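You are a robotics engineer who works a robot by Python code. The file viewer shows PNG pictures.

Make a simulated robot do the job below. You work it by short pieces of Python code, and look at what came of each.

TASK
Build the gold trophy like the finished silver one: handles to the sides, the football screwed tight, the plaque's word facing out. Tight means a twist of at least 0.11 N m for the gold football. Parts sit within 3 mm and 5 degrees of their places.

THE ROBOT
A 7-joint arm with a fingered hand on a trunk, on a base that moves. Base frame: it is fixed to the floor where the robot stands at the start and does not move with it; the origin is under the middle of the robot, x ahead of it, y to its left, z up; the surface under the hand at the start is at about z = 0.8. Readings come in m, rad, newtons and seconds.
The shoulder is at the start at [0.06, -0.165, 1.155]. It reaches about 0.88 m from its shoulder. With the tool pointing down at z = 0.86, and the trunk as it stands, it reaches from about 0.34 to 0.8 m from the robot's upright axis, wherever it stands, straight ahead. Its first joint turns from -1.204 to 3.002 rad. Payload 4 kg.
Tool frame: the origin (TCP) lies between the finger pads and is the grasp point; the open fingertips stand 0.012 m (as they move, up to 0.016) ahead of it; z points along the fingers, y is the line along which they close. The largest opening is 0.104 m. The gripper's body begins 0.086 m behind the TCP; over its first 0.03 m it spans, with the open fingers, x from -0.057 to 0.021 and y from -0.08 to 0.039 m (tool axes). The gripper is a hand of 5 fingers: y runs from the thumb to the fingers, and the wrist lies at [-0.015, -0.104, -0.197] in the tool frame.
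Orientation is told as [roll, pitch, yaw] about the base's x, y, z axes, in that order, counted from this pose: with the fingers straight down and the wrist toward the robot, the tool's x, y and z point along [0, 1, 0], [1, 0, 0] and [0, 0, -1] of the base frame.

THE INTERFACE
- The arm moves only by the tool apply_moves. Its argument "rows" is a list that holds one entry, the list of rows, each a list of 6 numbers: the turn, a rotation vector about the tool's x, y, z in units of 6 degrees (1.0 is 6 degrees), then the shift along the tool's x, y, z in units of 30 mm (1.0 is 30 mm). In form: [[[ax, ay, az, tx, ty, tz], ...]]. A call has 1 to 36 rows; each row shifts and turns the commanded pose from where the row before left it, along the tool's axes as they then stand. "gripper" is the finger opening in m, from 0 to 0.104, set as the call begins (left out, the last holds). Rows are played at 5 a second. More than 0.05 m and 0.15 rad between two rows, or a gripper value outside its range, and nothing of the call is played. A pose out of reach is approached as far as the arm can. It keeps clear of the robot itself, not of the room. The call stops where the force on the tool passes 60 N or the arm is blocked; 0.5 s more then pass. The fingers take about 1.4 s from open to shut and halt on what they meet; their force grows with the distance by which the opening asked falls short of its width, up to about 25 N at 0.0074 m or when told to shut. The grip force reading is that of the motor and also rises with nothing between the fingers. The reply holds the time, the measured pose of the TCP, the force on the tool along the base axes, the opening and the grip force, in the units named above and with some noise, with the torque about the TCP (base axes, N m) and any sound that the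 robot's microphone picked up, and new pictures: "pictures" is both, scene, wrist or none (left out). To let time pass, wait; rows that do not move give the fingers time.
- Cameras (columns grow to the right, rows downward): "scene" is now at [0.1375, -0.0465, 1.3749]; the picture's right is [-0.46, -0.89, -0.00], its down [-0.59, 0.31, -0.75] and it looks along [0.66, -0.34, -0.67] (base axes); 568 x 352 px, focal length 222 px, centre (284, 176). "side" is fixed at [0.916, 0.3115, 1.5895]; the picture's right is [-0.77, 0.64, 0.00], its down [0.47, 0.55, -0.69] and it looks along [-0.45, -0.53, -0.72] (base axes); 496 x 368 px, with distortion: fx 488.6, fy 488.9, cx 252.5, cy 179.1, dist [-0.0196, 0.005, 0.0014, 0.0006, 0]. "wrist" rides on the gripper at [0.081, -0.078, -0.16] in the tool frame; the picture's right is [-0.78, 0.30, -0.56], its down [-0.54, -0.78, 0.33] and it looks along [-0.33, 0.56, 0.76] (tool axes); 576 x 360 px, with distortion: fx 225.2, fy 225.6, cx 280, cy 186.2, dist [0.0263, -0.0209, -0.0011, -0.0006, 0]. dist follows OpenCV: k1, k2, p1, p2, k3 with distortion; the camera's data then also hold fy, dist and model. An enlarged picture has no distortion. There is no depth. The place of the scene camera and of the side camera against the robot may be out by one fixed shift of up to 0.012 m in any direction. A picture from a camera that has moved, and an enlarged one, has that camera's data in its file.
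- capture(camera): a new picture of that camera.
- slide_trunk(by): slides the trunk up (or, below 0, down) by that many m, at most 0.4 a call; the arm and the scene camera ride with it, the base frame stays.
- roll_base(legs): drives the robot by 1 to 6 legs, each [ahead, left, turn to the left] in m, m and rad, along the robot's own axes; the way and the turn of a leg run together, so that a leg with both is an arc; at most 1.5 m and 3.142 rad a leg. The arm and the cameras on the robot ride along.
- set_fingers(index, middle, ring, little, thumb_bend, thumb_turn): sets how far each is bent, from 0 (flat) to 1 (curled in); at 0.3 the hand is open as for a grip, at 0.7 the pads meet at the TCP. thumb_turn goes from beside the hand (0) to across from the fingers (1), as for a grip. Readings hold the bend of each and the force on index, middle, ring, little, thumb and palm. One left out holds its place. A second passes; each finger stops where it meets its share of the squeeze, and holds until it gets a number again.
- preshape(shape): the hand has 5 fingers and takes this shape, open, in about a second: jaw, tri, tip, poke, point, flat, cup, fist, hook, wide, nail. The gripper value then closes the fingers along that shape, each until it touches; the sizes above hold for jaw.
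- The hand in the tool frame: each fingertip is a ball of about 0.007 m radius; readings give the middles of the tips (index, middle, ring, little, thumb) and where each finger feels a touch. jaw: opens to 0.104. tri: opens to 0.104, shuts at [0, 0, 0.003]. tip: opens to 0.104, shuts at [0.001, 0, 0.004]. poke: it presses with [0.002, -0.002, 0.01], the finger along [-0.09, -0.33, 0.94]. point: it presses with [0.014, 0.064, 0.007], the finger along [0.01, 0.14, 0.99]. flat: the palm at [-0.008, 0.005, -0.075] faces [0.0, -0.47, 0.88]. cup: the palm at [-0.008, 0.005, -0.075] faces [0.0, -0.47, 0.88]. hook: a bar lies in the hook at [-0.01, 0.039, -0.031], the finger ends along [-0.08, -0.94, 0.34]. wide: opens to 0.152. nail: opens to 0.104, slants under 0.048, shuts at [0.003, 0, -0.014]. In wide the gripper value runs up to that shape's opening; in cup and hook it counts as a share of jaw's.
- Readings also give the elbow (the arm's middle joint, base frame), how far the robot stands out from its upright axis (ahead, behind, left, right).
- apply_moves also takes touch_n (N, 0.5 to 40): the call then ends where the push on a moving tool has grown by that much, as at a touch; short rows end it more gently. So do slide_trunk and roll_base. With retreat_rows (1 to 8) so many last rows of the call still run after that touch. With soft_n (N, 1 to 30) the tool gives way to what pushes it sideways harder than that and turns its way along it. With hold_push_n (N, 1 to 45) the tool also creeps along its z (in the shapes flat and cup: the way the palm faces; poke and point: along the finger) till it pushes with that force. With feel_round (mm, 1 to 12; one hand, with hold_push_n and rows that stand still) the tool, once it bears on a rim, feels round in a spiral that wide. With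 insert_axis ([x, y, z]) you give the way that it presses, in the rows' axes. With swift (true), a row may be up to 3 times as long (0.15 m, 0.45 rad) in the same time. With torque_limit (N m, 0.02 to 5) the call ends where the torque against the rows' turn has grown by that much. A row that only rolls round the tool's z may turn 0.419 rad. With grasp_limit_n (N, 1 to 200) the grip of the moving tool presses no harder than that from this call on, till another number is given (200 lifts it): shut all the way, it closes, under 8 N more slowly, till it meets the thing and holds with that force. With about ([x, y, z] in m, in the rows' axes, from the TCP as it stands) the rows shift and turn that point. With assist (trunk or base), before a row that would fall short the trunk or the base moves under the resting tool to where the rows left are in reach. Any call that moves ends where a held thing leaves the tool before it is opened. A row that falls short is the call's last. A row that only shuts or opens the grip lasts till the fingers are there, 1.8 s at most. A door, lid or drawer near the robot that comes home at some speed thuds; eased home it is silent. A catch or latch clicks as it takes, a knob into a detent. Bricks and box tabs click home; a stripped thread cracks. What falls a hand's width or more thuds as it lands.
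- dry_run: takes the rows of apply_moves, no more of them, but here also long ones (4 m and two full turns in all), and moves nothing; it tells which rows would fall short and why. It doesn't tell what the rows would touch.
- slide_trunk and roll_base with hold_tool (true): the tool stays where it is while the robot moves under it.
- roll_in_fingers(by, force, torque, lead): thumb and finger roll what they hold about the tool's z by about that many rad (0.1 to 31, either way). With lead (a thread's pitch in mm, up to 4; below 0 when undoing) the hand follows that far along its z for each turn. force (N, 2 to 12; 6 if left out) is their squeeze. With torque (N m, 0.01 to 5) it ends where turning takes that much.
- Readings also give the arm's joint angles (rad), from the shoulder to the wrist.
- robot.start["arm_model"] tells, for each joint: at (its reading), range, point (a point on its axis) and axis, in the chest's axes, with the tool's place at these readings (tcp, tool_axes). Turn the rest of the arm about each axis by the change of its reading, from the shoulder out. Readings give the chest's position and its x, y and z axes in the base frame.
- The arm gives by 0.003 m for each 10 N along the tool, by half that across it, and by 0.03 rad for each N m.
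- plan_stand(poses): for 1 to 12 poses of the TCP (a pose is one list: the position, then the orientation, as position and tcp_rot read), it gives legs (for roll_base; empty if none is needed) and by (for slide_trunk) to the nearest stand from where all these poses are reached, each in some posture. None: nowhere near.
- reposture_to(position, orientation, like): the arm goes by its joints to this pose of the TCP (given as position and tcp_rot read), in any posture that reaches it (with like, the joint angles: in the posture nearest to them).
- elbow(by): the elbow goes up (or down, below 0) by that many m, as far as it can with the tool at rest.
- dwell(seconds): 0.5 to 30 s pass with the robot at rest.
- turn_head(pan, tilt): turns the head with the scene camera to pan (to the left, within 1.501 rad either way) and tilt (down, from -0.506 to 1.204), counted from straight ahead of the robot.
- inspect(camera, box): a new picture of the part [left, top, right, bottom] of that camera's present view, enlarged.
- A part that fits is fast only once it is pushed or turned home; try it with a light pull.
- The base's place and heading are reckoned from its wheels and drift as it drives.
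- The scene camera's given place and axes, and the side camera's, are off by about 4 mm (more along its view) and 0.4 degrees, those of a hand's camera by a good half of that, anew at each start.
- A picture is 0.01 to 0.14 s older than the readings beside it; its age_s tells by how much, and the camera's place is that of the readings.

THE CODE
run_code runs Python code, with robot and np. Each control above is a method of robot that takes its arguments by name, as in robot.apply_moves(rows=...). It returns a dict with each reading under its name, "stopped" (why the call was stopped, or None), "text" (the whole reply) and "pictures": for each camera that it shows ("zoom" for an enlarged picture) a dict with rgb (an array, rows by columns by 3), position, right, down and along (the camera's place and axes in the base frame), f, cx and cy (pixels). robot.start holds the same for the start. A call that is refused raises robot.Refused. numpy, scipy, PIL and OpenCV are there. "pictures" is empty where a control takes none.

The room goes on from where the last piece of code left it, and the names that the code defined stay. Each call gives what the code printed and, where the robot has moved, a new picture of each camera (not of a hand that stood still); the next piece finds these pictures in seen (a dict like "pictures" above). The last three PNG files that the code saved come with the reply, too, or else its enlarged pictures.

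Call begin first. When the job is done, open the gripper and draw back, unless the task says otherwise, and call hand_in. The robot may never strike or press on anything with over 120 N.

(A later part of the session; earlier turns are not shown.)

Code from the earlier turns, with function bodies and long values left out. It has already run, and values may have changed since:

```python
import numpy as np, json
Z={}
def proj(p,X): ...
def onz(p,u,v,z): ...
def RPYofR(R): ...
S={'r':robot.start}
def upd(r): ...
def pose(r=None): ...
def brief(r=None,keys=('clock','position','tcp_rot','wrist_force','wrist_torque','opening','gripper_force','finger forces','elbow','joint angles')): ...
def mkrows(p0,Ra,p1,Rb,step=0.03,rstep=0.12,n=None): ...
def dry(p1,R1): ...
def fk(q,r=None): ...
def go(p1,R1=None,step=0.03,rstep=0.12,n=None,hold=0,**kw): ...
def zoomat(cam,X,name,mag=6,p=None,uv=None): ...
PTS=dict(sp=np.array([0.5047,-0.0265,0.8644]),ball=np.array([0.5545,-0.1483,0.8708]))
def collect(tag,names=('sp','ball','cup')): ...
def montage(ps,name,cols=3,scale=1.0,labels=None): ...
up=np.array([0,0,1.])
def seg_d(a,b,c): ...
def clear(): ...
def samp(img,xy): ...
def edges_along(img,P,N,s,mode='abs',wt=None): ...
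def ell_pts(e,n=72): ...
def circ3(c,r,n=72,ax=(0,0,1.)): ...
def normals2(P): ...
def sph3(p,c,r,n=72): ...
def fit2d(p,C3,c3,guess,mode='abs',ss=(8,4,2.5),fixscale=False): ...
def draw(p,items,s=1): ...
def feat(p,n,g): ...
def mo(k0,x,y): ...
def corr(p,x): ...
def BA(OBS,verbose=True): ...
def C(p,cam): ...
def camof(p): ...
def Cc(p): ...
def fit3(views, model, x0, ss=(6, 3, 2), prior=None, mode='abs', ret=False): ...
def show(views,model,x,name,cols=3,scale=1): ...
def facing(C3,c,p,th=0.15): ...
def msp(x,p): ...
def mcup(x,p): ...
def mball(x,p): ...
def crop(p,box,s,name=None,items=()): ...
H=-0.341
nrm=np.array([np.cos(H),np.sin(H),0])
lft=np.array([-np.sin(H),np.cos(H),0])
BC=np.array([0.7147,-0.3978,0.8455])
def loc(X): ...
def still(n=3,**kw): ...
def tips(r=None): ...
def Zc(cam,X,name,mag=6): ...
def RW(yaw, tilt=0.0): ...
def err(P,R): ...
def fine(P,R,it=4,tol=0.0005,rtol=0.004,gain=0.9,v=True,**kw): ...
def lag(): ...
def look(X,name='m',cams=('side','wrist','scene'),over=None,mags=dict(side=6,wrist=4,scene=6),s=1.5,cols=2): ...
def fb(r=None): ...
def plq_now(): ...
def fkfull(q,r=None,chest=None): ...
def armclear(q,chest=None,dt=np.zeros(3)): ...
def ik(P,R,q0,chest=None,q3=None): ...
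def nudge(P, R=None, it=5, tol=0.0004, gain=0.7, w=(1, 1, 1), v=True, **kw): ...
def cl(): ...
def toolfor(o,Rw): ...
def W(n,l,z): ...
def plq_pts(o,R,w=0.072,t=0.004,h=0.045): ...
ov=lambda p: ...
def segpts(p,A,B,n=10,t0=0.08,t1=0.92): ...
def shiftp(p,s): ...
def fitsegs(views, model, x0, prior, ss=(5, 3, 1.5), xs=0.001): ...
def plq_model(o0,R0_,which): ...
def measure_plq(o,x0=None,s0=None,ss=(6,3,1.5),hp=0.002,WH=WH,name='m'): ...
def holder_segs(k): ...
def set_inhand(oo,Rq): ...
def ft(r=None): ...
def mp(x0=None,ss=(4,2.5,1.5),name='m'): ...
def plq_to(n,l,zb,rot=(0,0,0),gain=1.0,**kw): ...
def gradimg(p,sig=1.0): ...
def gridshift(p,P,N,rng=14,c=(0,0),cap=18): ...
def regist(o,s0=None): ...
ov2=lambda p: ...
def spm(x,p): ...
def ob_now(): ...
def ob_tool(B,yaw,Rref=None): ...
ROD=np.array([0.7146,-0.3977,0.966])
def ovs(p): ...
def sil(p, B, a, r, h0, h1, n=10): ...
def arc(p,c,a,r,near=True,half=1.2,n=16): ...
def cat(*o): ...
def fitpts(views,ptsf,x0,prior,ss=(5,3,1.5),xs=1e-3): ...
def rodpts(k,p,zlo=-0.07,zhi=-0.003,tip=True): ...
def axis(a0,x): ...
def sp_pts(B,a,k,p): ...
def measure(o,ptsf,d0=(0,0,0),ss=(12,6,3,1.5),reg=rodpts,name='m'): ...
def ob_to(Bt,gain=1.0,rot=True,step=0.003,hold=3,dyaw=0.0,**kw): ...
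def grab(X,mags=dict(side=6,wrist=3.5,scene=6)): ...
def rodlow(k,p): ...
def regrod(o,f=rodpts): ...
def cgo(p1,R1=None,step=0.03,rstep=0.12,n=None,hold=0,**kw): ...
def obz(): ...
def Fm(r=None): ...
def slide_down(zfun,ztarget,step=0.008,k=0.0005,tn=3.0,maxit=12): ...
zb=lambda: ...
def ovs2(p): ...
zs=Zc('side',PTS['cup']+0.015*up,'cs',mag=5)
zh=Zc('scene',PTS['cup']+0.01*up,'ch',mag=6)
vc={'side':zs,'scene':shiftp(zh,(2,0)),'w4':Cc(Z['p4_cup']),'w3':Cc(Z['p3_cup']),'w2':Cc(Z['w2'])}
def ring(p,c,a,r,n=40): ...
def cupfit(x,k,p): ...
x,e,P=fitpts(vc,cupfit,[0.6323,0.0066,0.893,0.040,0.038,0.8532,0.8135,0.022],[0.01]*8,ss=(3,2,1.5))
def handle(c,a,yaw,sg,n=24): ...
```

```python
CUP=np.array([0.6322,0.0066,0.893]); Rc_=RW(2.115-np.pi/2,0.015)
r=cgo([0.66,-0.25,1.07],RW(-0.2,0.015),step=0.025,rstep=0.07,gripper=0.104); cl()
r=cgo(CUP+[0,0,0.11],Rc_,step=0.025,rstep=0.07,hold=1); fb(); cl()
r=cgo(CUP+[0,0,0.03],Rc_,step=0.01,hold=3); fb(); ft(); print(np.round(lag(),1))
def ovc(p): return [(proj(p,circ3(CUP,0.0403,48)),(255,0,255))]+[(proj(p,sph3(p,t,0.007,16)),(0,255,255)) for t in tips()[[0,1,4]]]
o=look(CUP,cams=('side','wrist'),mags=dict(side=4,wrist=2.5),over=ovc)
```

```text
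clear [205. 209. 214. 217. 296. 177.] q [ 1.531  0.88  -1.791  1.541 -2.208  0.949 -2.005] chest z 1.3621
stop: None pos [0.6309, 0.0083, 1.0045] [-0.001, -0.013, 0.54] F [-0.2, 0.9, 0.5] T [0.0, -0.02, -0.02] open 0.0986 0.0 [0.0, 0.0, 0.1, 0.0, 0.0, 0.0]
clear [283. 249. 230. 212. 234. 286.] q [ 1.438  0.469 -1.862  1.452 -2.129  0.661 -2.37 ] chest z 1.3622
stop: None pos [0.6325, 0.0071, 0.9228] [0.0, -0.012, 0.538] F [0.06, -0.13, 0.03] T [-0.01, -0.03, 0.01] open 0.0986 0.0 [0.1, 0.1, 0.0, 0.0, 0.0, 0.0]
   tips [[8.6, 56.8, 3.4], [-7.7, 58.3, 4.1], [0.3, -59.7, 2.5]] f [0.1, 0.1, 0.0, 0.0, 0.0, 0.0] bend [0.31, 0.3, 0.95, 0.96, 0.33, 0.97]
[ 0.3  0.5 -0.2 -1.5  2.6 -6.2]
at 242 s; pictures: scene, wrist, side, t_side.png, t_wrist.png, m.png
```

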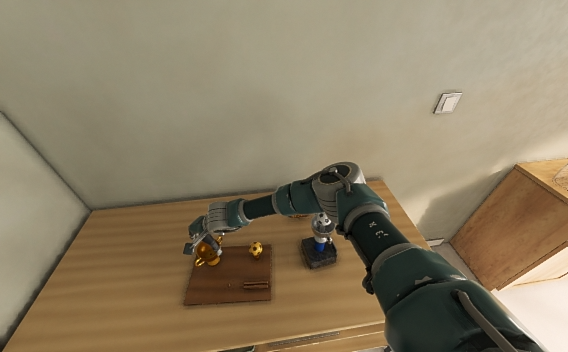

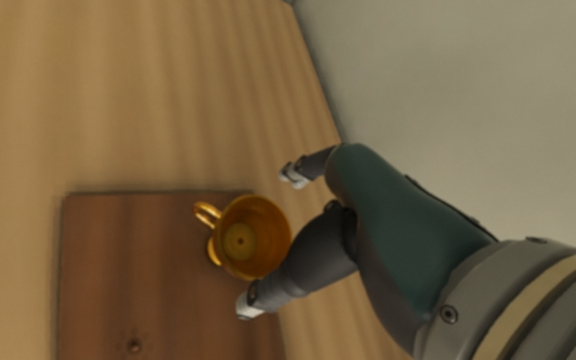

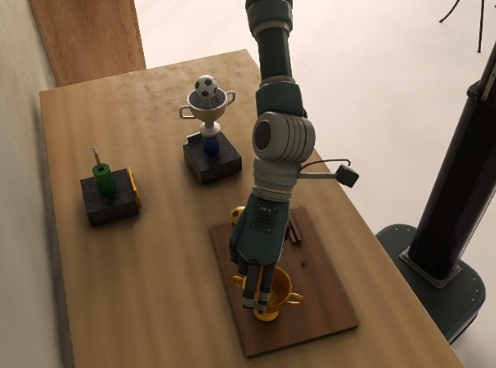

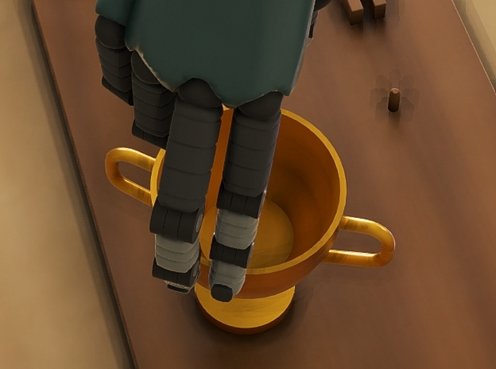

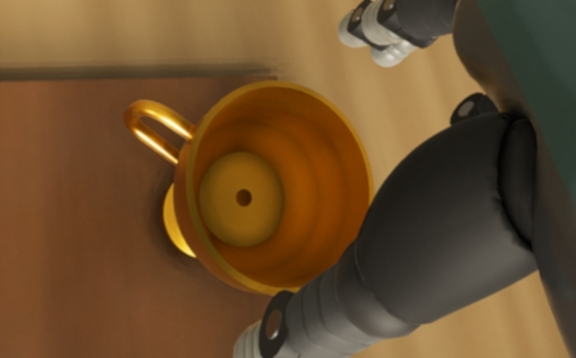

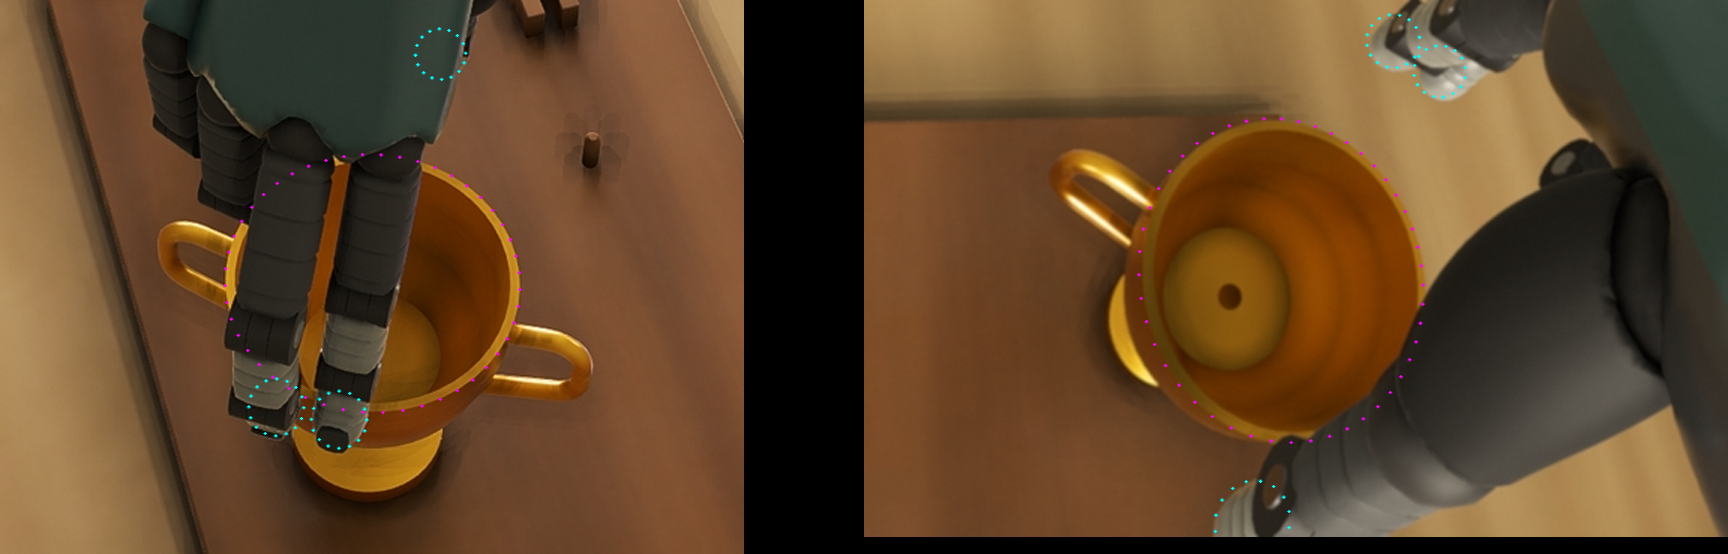

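```python
G=CUP+[0,0,-0.0048]+0.0005*Rc_[:,1]
r=cgo(G,Rc_,step=0.004,hold=3,touch_n=3); fb(); print('err',np.round((pose()[0]-G)*1000,1))
r=still(3,gripper=0.088); ft()
r=still(8,gripper=0.0,grasp_limit_n=7.9); fb(); ft(); print(r.get('touch'))
r=upd(robot.dwell(seconds=1)); fb(); ft()
o=look(CUP-0.02*up,cams=('side','wrist'),mags=dict(side=4,wrist=2.5),over=ovc)
```

```text
stop: None pos [0.6333, 0.008, 0.8883] [0.0, -0.012, 0.538] F [0.46, -0.27, -0.29] T [-0.01, 0.02, -0.01] open 0.0986 0.1 [0.1, 0.1, 0.1, 0.1, 0.0, 0.0]
err [0.7 1.1 0.1]
   tips [[8.5, 51.0, 4.9], [-8.9, 50.0, 4.3], [0.5, -51.6, 2.9]] f [0.1, 0.1, 0.0, 0.1, 0.0, 0.0] bend [0.36, 0.36, 0.95, 0.96, 0.36, 0.98]
stop: None pos [0.6333, 0.0078, 0.8881] [0.0, -0.011, 0.539] F [-0.36, -0.13, 0.04] T [-0.02, 0.03, 0.01] open 0.0718 8.3 [3.0, 3.5, 0.0, 0.0, 7.0, 0.0]
   tips [[9.0, 43.7, 3.7], [-9.3, 44.5, 3.9], [0.0, -44.3, 3.3]] f [3.0, 3.5, 0.0, 0.0, 7.0, 0.0] bend [0.42, 0.42, 1.0, 1.0, 0.43, 0.99]
[[0.0088, 0.0387, 0.003], [-0.0063, 0.0392, 0.0024], None, None, [-0.0001, -0.0377, 0.0027]]
stop: None pos [0.6333, 0.0079, 0.8881] [0.0, -0.011, 0.539] F [-0.68, -0.11, -0.13] T [-0.05, 0.05, -0.02] open 0.0718 7.8 [2.9, 3.5, 0.1, 0.0, 6.9, 0.0]
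   tips [[9.0, 43.7, 3.7], [-9.3, 44.5, 3.9], [0.0, -44.3, 3.3]] f [2.9, 3.5, 0.1, 0.0, 6.9, 0.0] bend [0.42, 0.42, 1.0, 1.0, 0.43, 0.99]
at 250 s; pictures: scene, wrist, side, t_side.png, t_wrist.png, m.png
```

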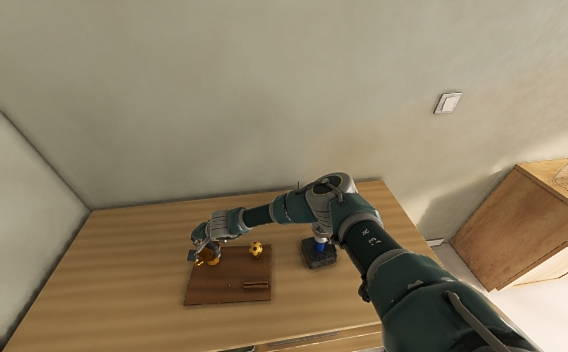

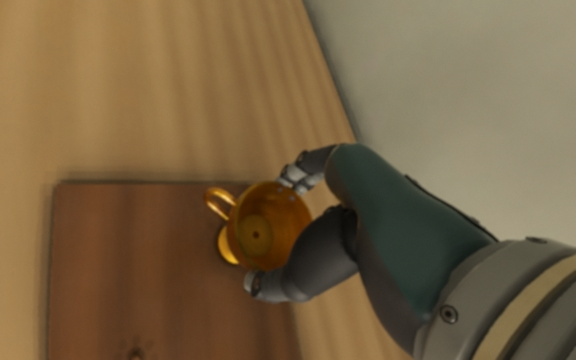

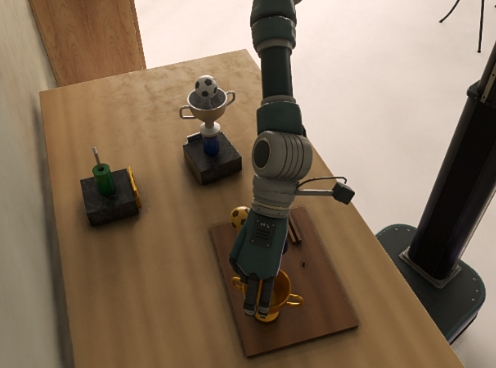

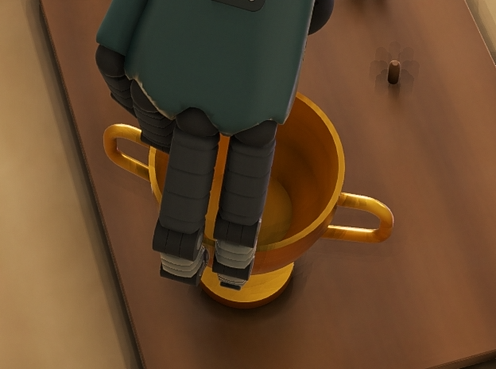

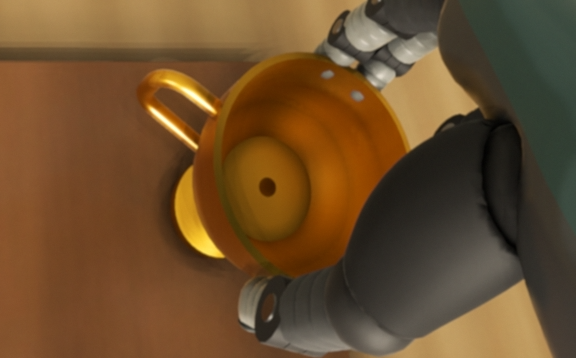

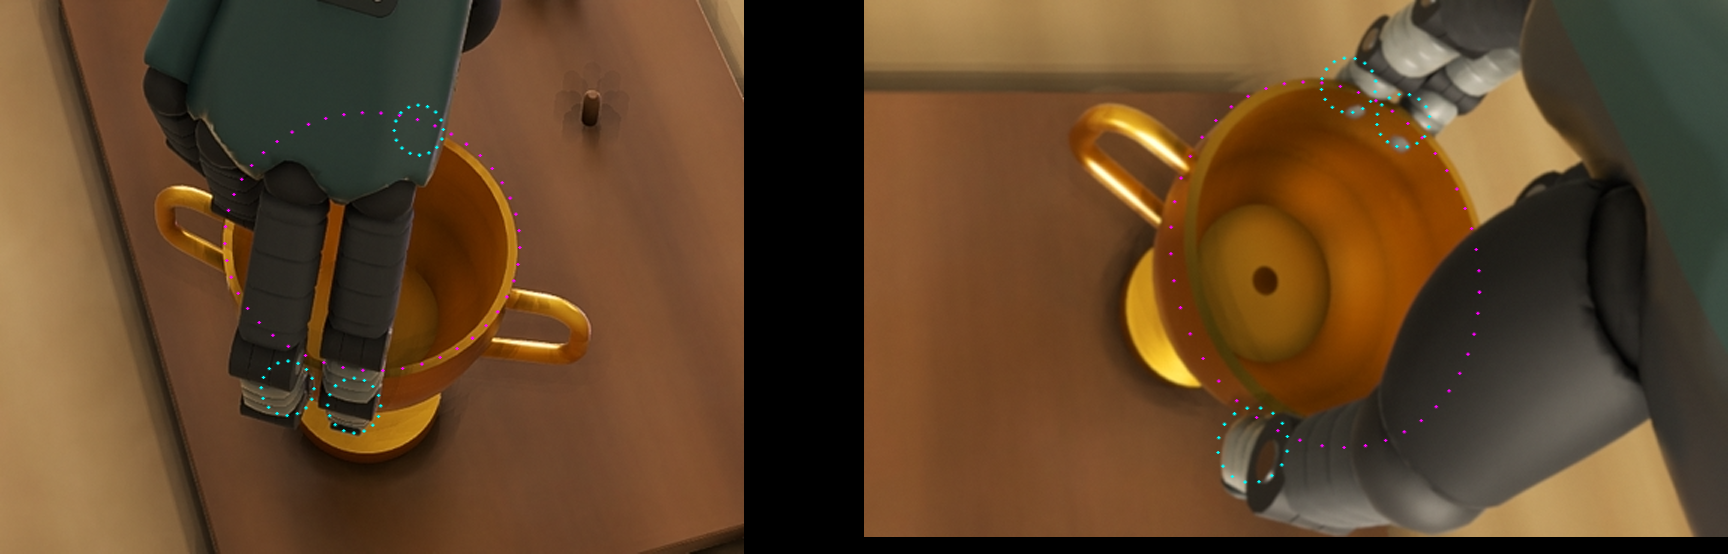

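```python
pg,Rg=pose(); CH=0.0845
S['ob_t']=Rg.T@(CUP-CH*up-pg); S['ob_a']=Rg.T@up; S['ob_u']=Rg.T@np.array([np.cos(2.115),np.sin(2.115),0])
r=cgo(S['cp']+0.008*up,step=0.002,hold=3); fb(); ft()
if not r['stopped']: r=cgo(S['cp']+0.022*up,step=0.003,hold=3); fb(); ft()
def ovc2(p):
    B,a=ob_now(); return [(proj(p,circ3(B+CH*a,0.0403,48,a)),(255,0,255)),(proj(p,circ3(B,0.022,36,a)),(0,255,255))]
o=look(pose()[0]-0.03*up,mags=dict(side=4,wrist=2.5,scene=6),over=ovc2)
```

```text
stop: None pos [0.634, 0.0067, 0.8948] [0.0, -0.011, 0.539] F [-0.55, -0.45, -1.15] T [-0.05, 0.05, 0.0] open 0.0762 8.7 [2.9, 3.5, 0.1, 0.0, 6.9, 0.1]
   tips [[7.9, 44.1, 5.6], [-8.8, 42.5, 3.6], [1.1, -43.8, 3.0]] f [2.9, 3.5, 0.1, 0.0, 6.9, 0.1] bend [0.42, 0.42, 1.0, 1.0, 0.41, 0.99]
stop: None pos [0.6317, 0.0078, 0.9169] [0.0, -0.011, 0.539] F [0.23, -0.36, -0.41] T [0.01, 0.0, 0.01] open 0.0753 7.9 [3.0, 3.9, 0.0, 0.0, 6.7, 0.1]
   tips [[7.9, 44.1, 5.6], [-8.8, 42.5, 3.6], [0.2, -43.6, 2.9]] f [3.0, 3.9, 0.0, 0.0, 6.7, 0.1] bend [0.42, 0.42, 1.0, 1.0, 0.41, 0.99]
at 254 s; pictures: scene, wrist, side, t_wrist.png, t_scene.png, m.png
```

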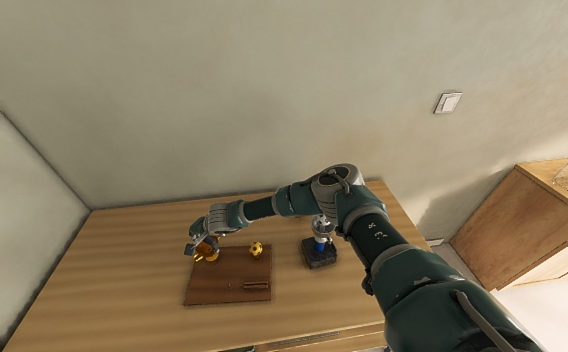

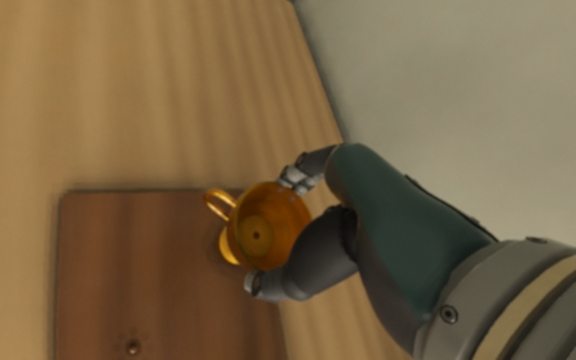

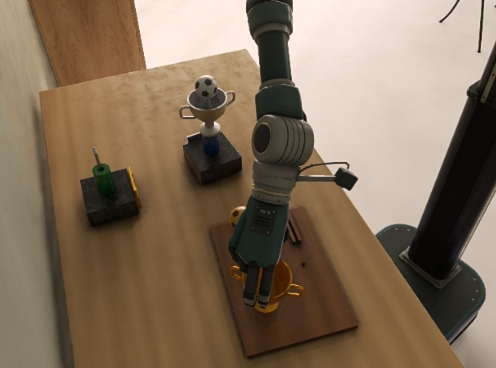

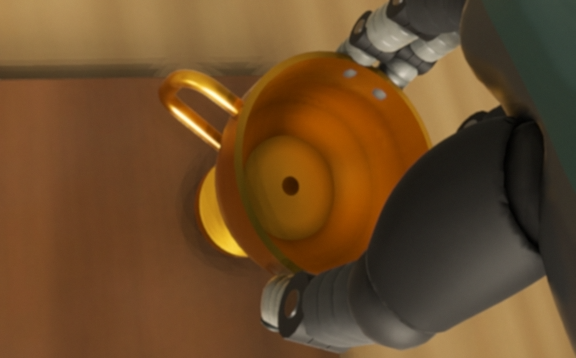

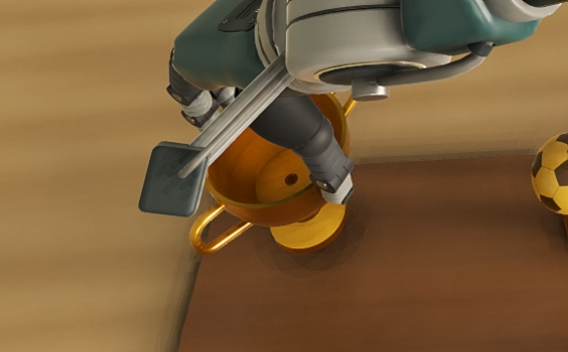

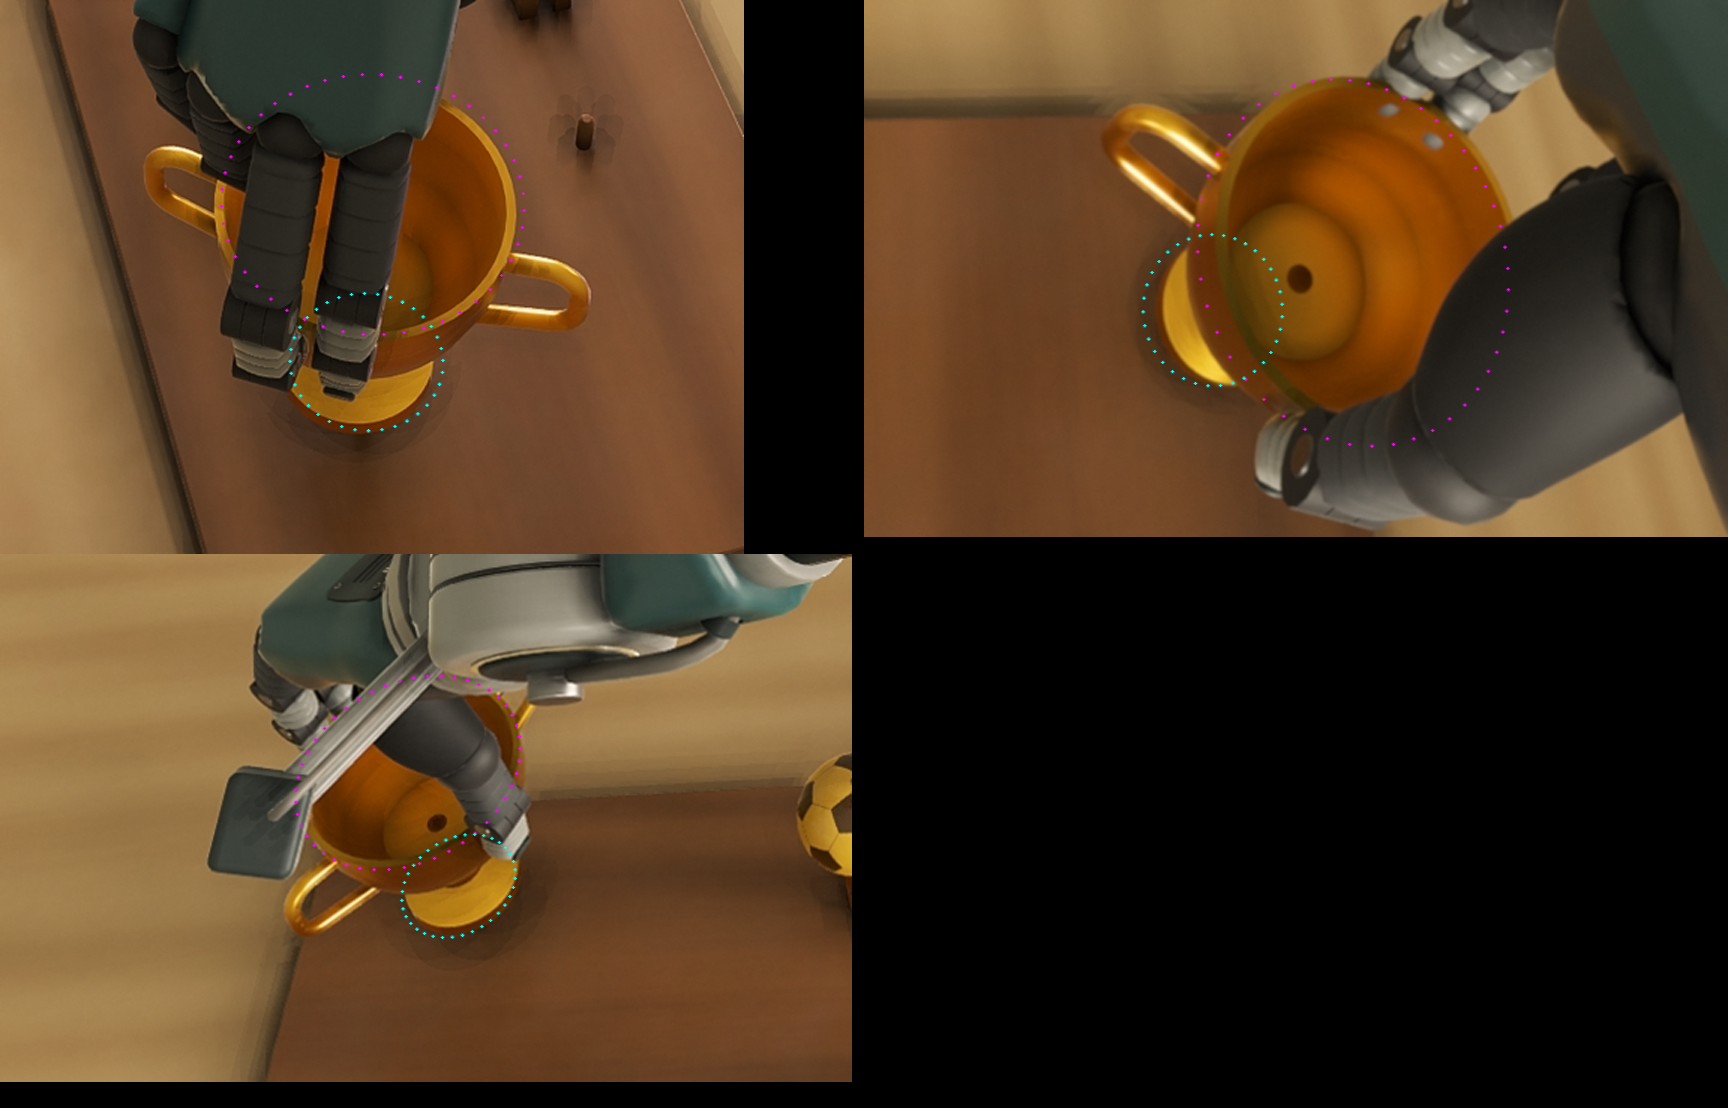

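```python
r=cgo(S['cp']+0.17*up,step=0.018); fb()
if not r['stopped']:
    P,R=ob_tool(ROD+0.045*up,H); r=cgo(P,R,step=0.016,rstep=0.05,hold=1); fb(); cl()
if not r['stopped']:
    P,R=ob_tool(ROD+0.026*up,H); r=cgo(P,R,step=0.005,hold=3); fb(); ft(); print(np.round(lag(),1))
def ovc3(p): return ovc2(p)+[(proj(p,circ3(ROD,0.003,12)),(255,0,0))]
MC=dict(side=4,wrist=2.8,scene=6)
o=look(ROD+0.035*up,mags=MC,over=ovc3)
```

```text
stop: None pos [0.6325, 0.0084, 1.0881] [0.001, -0.016, 0.547] F [0.0, 0.3, -0.5] T [0.0, 0.0, 0.02] open 0.0748 8.0 [3.1, 3.8, 0.0, 0.0, 6.9, 0.0]
stop: None pos [0.715, -0.3978, 1.0861] [0.002, -0.014, -0.336] F [-0.2, 0.7, 0.3] T [0.03, 0.02, 0.03] open 0.0744 8.3 [3.0, 3.8, 0.1, 0.0, 6.6, 0.1]
clear [219. 225. 229. 231. 300. 206.] q [ 1.517  0.864 -1.77   1.061 -1.93   0.801 -2.389] chest z 1.3733
stop: None pos [0.7165, -0.3972, 1.0706] [0.002, -0.015, -0.338] F [0.19, 0.14, -0.81] T [-0.01, -0.02, -0.02] open 0.0739 8.2 [2.9, 3.9, 0.1, 0.1, 6.8, 0.0]
   tips [[7.9, 44.1, 5.6], [-8.8, 42.5, 3.6], [0.2, -43.6, 2.9]] f [2.9, 3.9, 0.1, 0.1, 6.8, 0.0] bend [0.41, 0.42, 1.0, 1.0, 0.42, 0.99]
[ 0.2  0.5 -1.   0.6 -4.4  3. ]
at 265 s; pictures: scene, wrist, side, t_wrist.png, t_scene.png, m.png
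```

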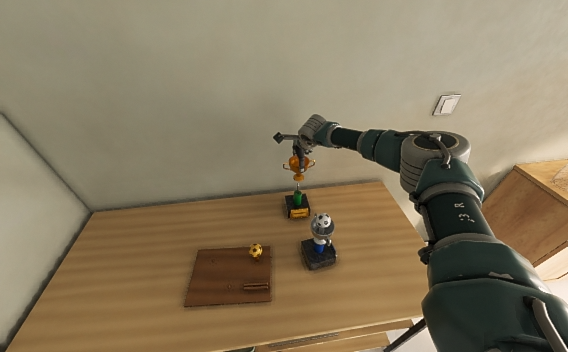

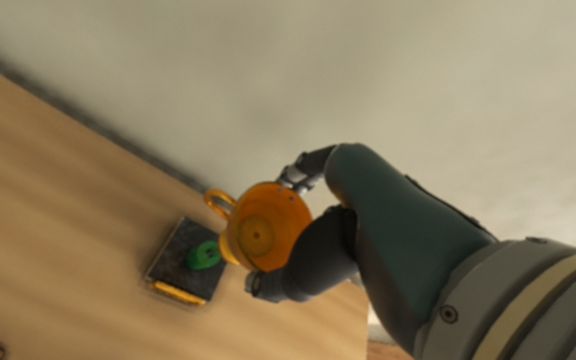

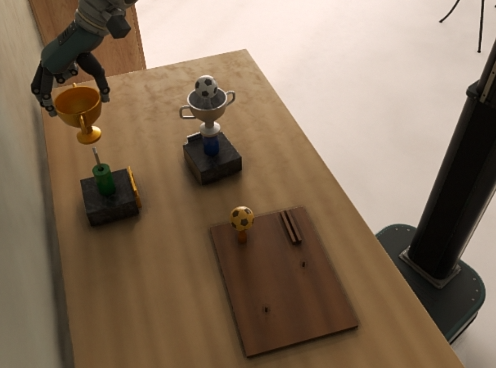

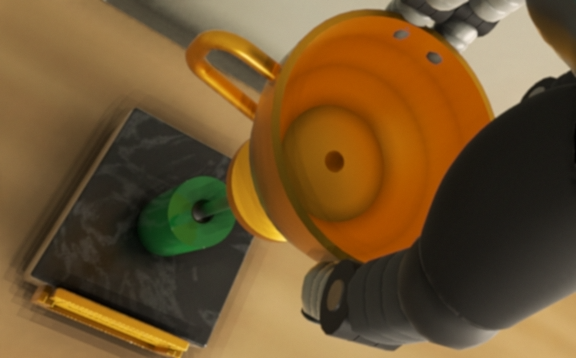

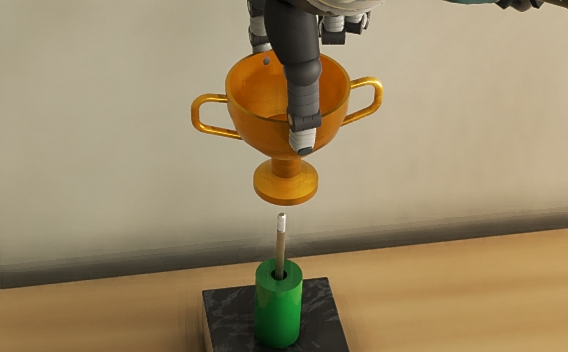

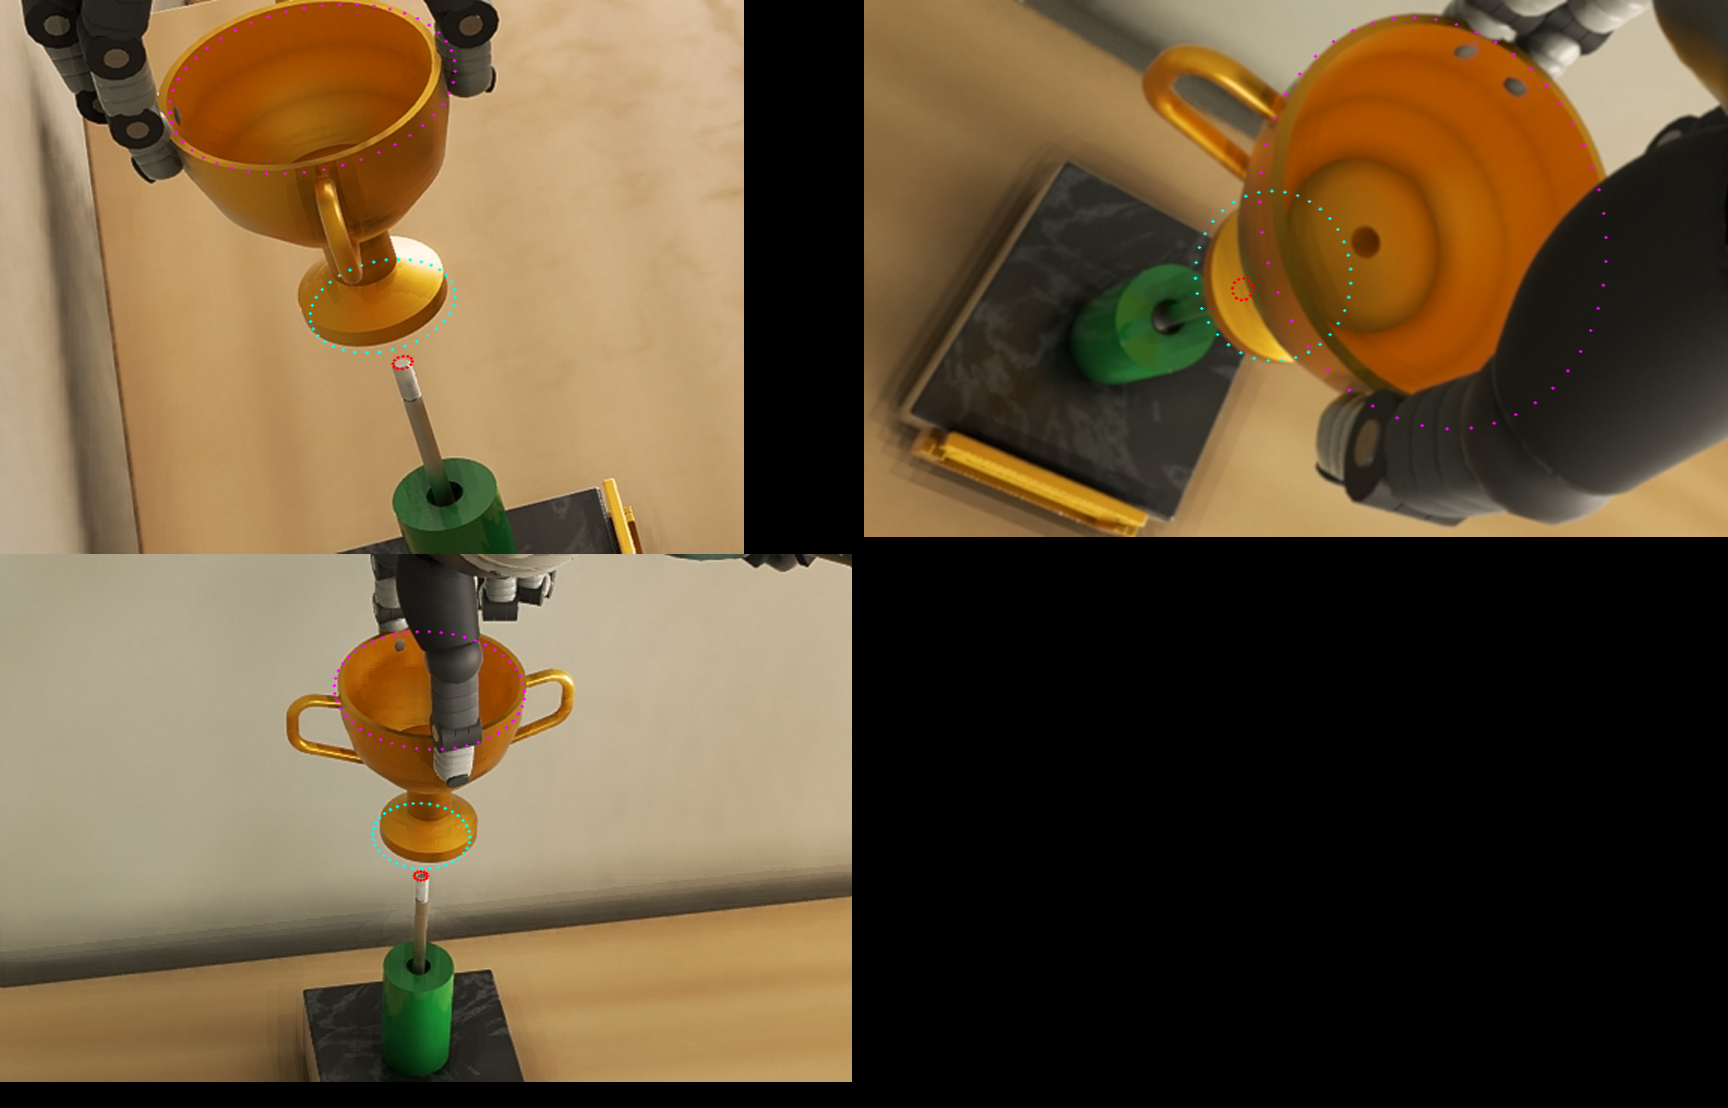

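```python
CD=dict(CH=0.0845,rf=0.022,hf=0.004,rr=0.040,fl=0.0445)
def arcs(p,c,a,r,th0,th1,n=12):
    d=p['position']-c; d=d-(d@a)*a; d/=np.linalg.norm(d); s=np.cross(a,d)
    th=np.linspace(th0,th1,n); X=lambda th:c+r*(np.outer(np.cos(th),d)+np.outer(np.sin(th),s))
    P=proj(p,X(th)); T=proj(p,X(th+0.01))-P; T/=np.linalg.norm(T,axis=1,keepdims=True); return P,np.stack([T[:,1],-T[:,0]],1)
def cup_pts(B,a,k,p,D=None):
    D=D or CD; T=B+D['CH']*a; o=[arcs(p,B,a,D['rf'],-1.5,1.5,20) if k!='wrist' else arcs(p,B,a,D['rf'],-0.9,1.3,16)]
    if k=='side': o+=[arcs(p,B+D['hf']*a,a,D['rf'],1.6,2.3,6),arcs(p,B+D['hf']*a,a,D['rf'],-2.1,-1.6,5),arcs(p,T,a,D['rr'],1.7,4.6,24),arcs(p,T,a,D['rr']-0.0024,-1.4,1.4,20)]
    if k=='scene': o+=[arcs(p,B+D['hf']*a,a,D['rf'],1.6,2.2,6),arcs(p,B+D['hf']*a,a,D['rf'],-2.2,-1.6,6),arcs(p,T,a,D['rr'],1.5,2.4,10),arcs(p,T,a,D['rr'],-2.5,-1.5,10)]
    if k=='wrist': o+=[arcs(p,T,a,D['rr'],-3.0,-0.9,20),ring(p,B+D['fl']*a,a,0.0036,12)]
    return cat(*o)
def rodsp(k,p,zhi=-0.003,tip=True):
    T=BC+0.06*up; o=[]
    if k!='wrist':
        o=[sil(p,ROD,up,0.003,-0.04,zhi,12),sil(p,BC,up,0.017,0.04,0.058,6),arcs(p,T,up,0.017,1.7,2.7,6),arcs(p,T,up,0.017,-2.7,-1.7,6)]
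        if tip: o.append(arc(p,ROD,up,0.0023,near=False,half=0.8,n=8))
    else: o=[segpts(p,W(50,50,0),W(50,-50,0),10,0.05,0.5),segpts(p,W(50,50,0),W(-50,50,0),10,0.05,0.9),segpts(p,W(-50,-50,0),W(50,-50,0),8,0.05,0.45),arcs(p,T,up,0.017,-1.5,1.5,12)]
    return cat(*o)
def regrod(o,f=rodpts):
    out={};Ps={}
    for k,p in o.items():
        s=gridshift(p,*f(k,p),rng=9,c=(-3,0)) if k=='wrist' else np.array(dict(side=(-1.0,0.8),scene=(1.5,0.4))[k])
        x,e,P=fitpts({k:p},lambda x,k,p:f(k,shiftp(p,x)),s,[10,10] if k=='wrist' else [2,2],ss=(2.5,1.5),xs=1); out[k]=shiftp(p,x); Ps[k]=P[k]; print(k,np.round(x,1),round(e,2),end='; ')
    print(); return out,Ps
v,Ps=regrod(o,rodsp); B0,a0=ob_now(); B0=B0+0.003*nrm-0.001*lft+0.002*up
def cf(x,k,p): return cup_pts(B0+x[:3],axis(a0,x[3:5]),k,p,dict(CH=x[5],rf=x[6],hf=0.004,rr=x[7],fl=x[8]))
x,e,P=fitpts(v,cf,[0,0,0,0,0,0.084,0.022,0.040,0.044],[0.01]*3+[0.1]*2+[0.003]*4,ss=(6,4,2.5,1.5)); print(x,e)
d=B0+x[:3]-ROD; a=axis(a0,x[3:5]); print(np.round(np.array([d@nrm,d@lft,d[2]])*1000,1),a@nrm,a@lft)
montage([draw(v[k],[(Ps[k],(255,0,255)),(P[k],(0,255,255))],1.5) for k in v],'m',cols=2)
```

```text
side [-1.2 -0.5] 0.25; wrist [-3.2  1.2] 0.08; scene [1.6 0.2] 0.18; 
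[-0.0023 -0.0009 -0.      0.0177  0.0181  0.0844  0.0224  0.04    0.0444] 0.2371825762770315
[ 1.5 -1.9 27. ] 0.013719959180241536 0.016035709001361784
at 265 s; pictures: m.png
```

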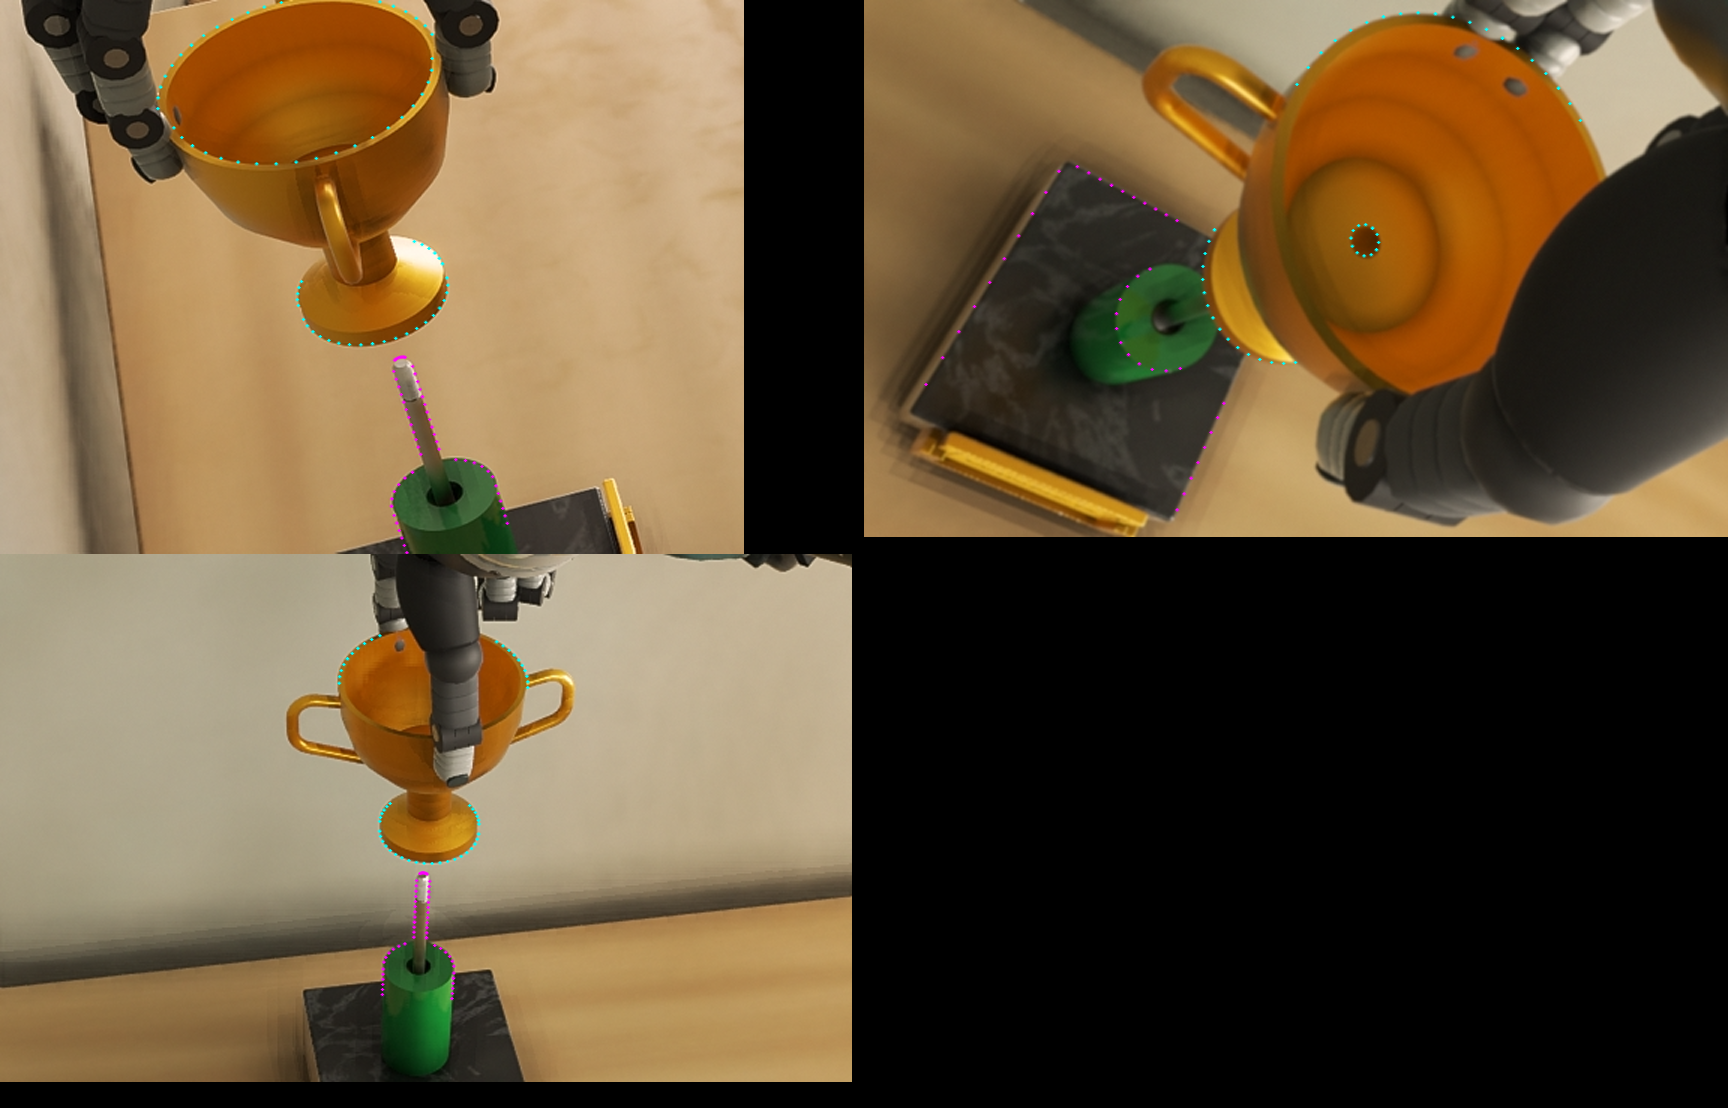

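```python
CD.update(CH=0.0844,rf=0.0223,rr=0.040,fl=0.0444)
p,R=pose(); S['ob_t']=R.T@(B0+x[:3]-p); S['ob_a']=R.T@a
regc=lambda k,p:rodsp(k,p,zhi=-0.022,tip=False)
ob_to(ROD+0.004*up); B,a=measure(grab(ROD+0.025*up,MC),cup_pts,reg=regc,ss=(6,4,2.5,1.5))
```

```text
stop: None pos [0.7151, -0.3966, 1.049] [0.01, -0.023, -0.337] F [0.19, -0.31, -0.59] T [0.0, 0.01, 0.0] open 0.0728 7.5 [2.9, 4.2, 0.0, 0.0, 6.9, 0.0]
side [-1.4 -1. ] 0.32; wrist [-4.4  0.1] 0.1; scene [ 1.5 -0.5] 0.07; 
res 0.23 bottom rel rod tip (n,l,z) [-0.3  1.1  4.9] axis lean mrad [ 6. -8.]
at 267 s; pictures: scene, wrist, side, t_wrist.png, t_scene.png, m.png
```

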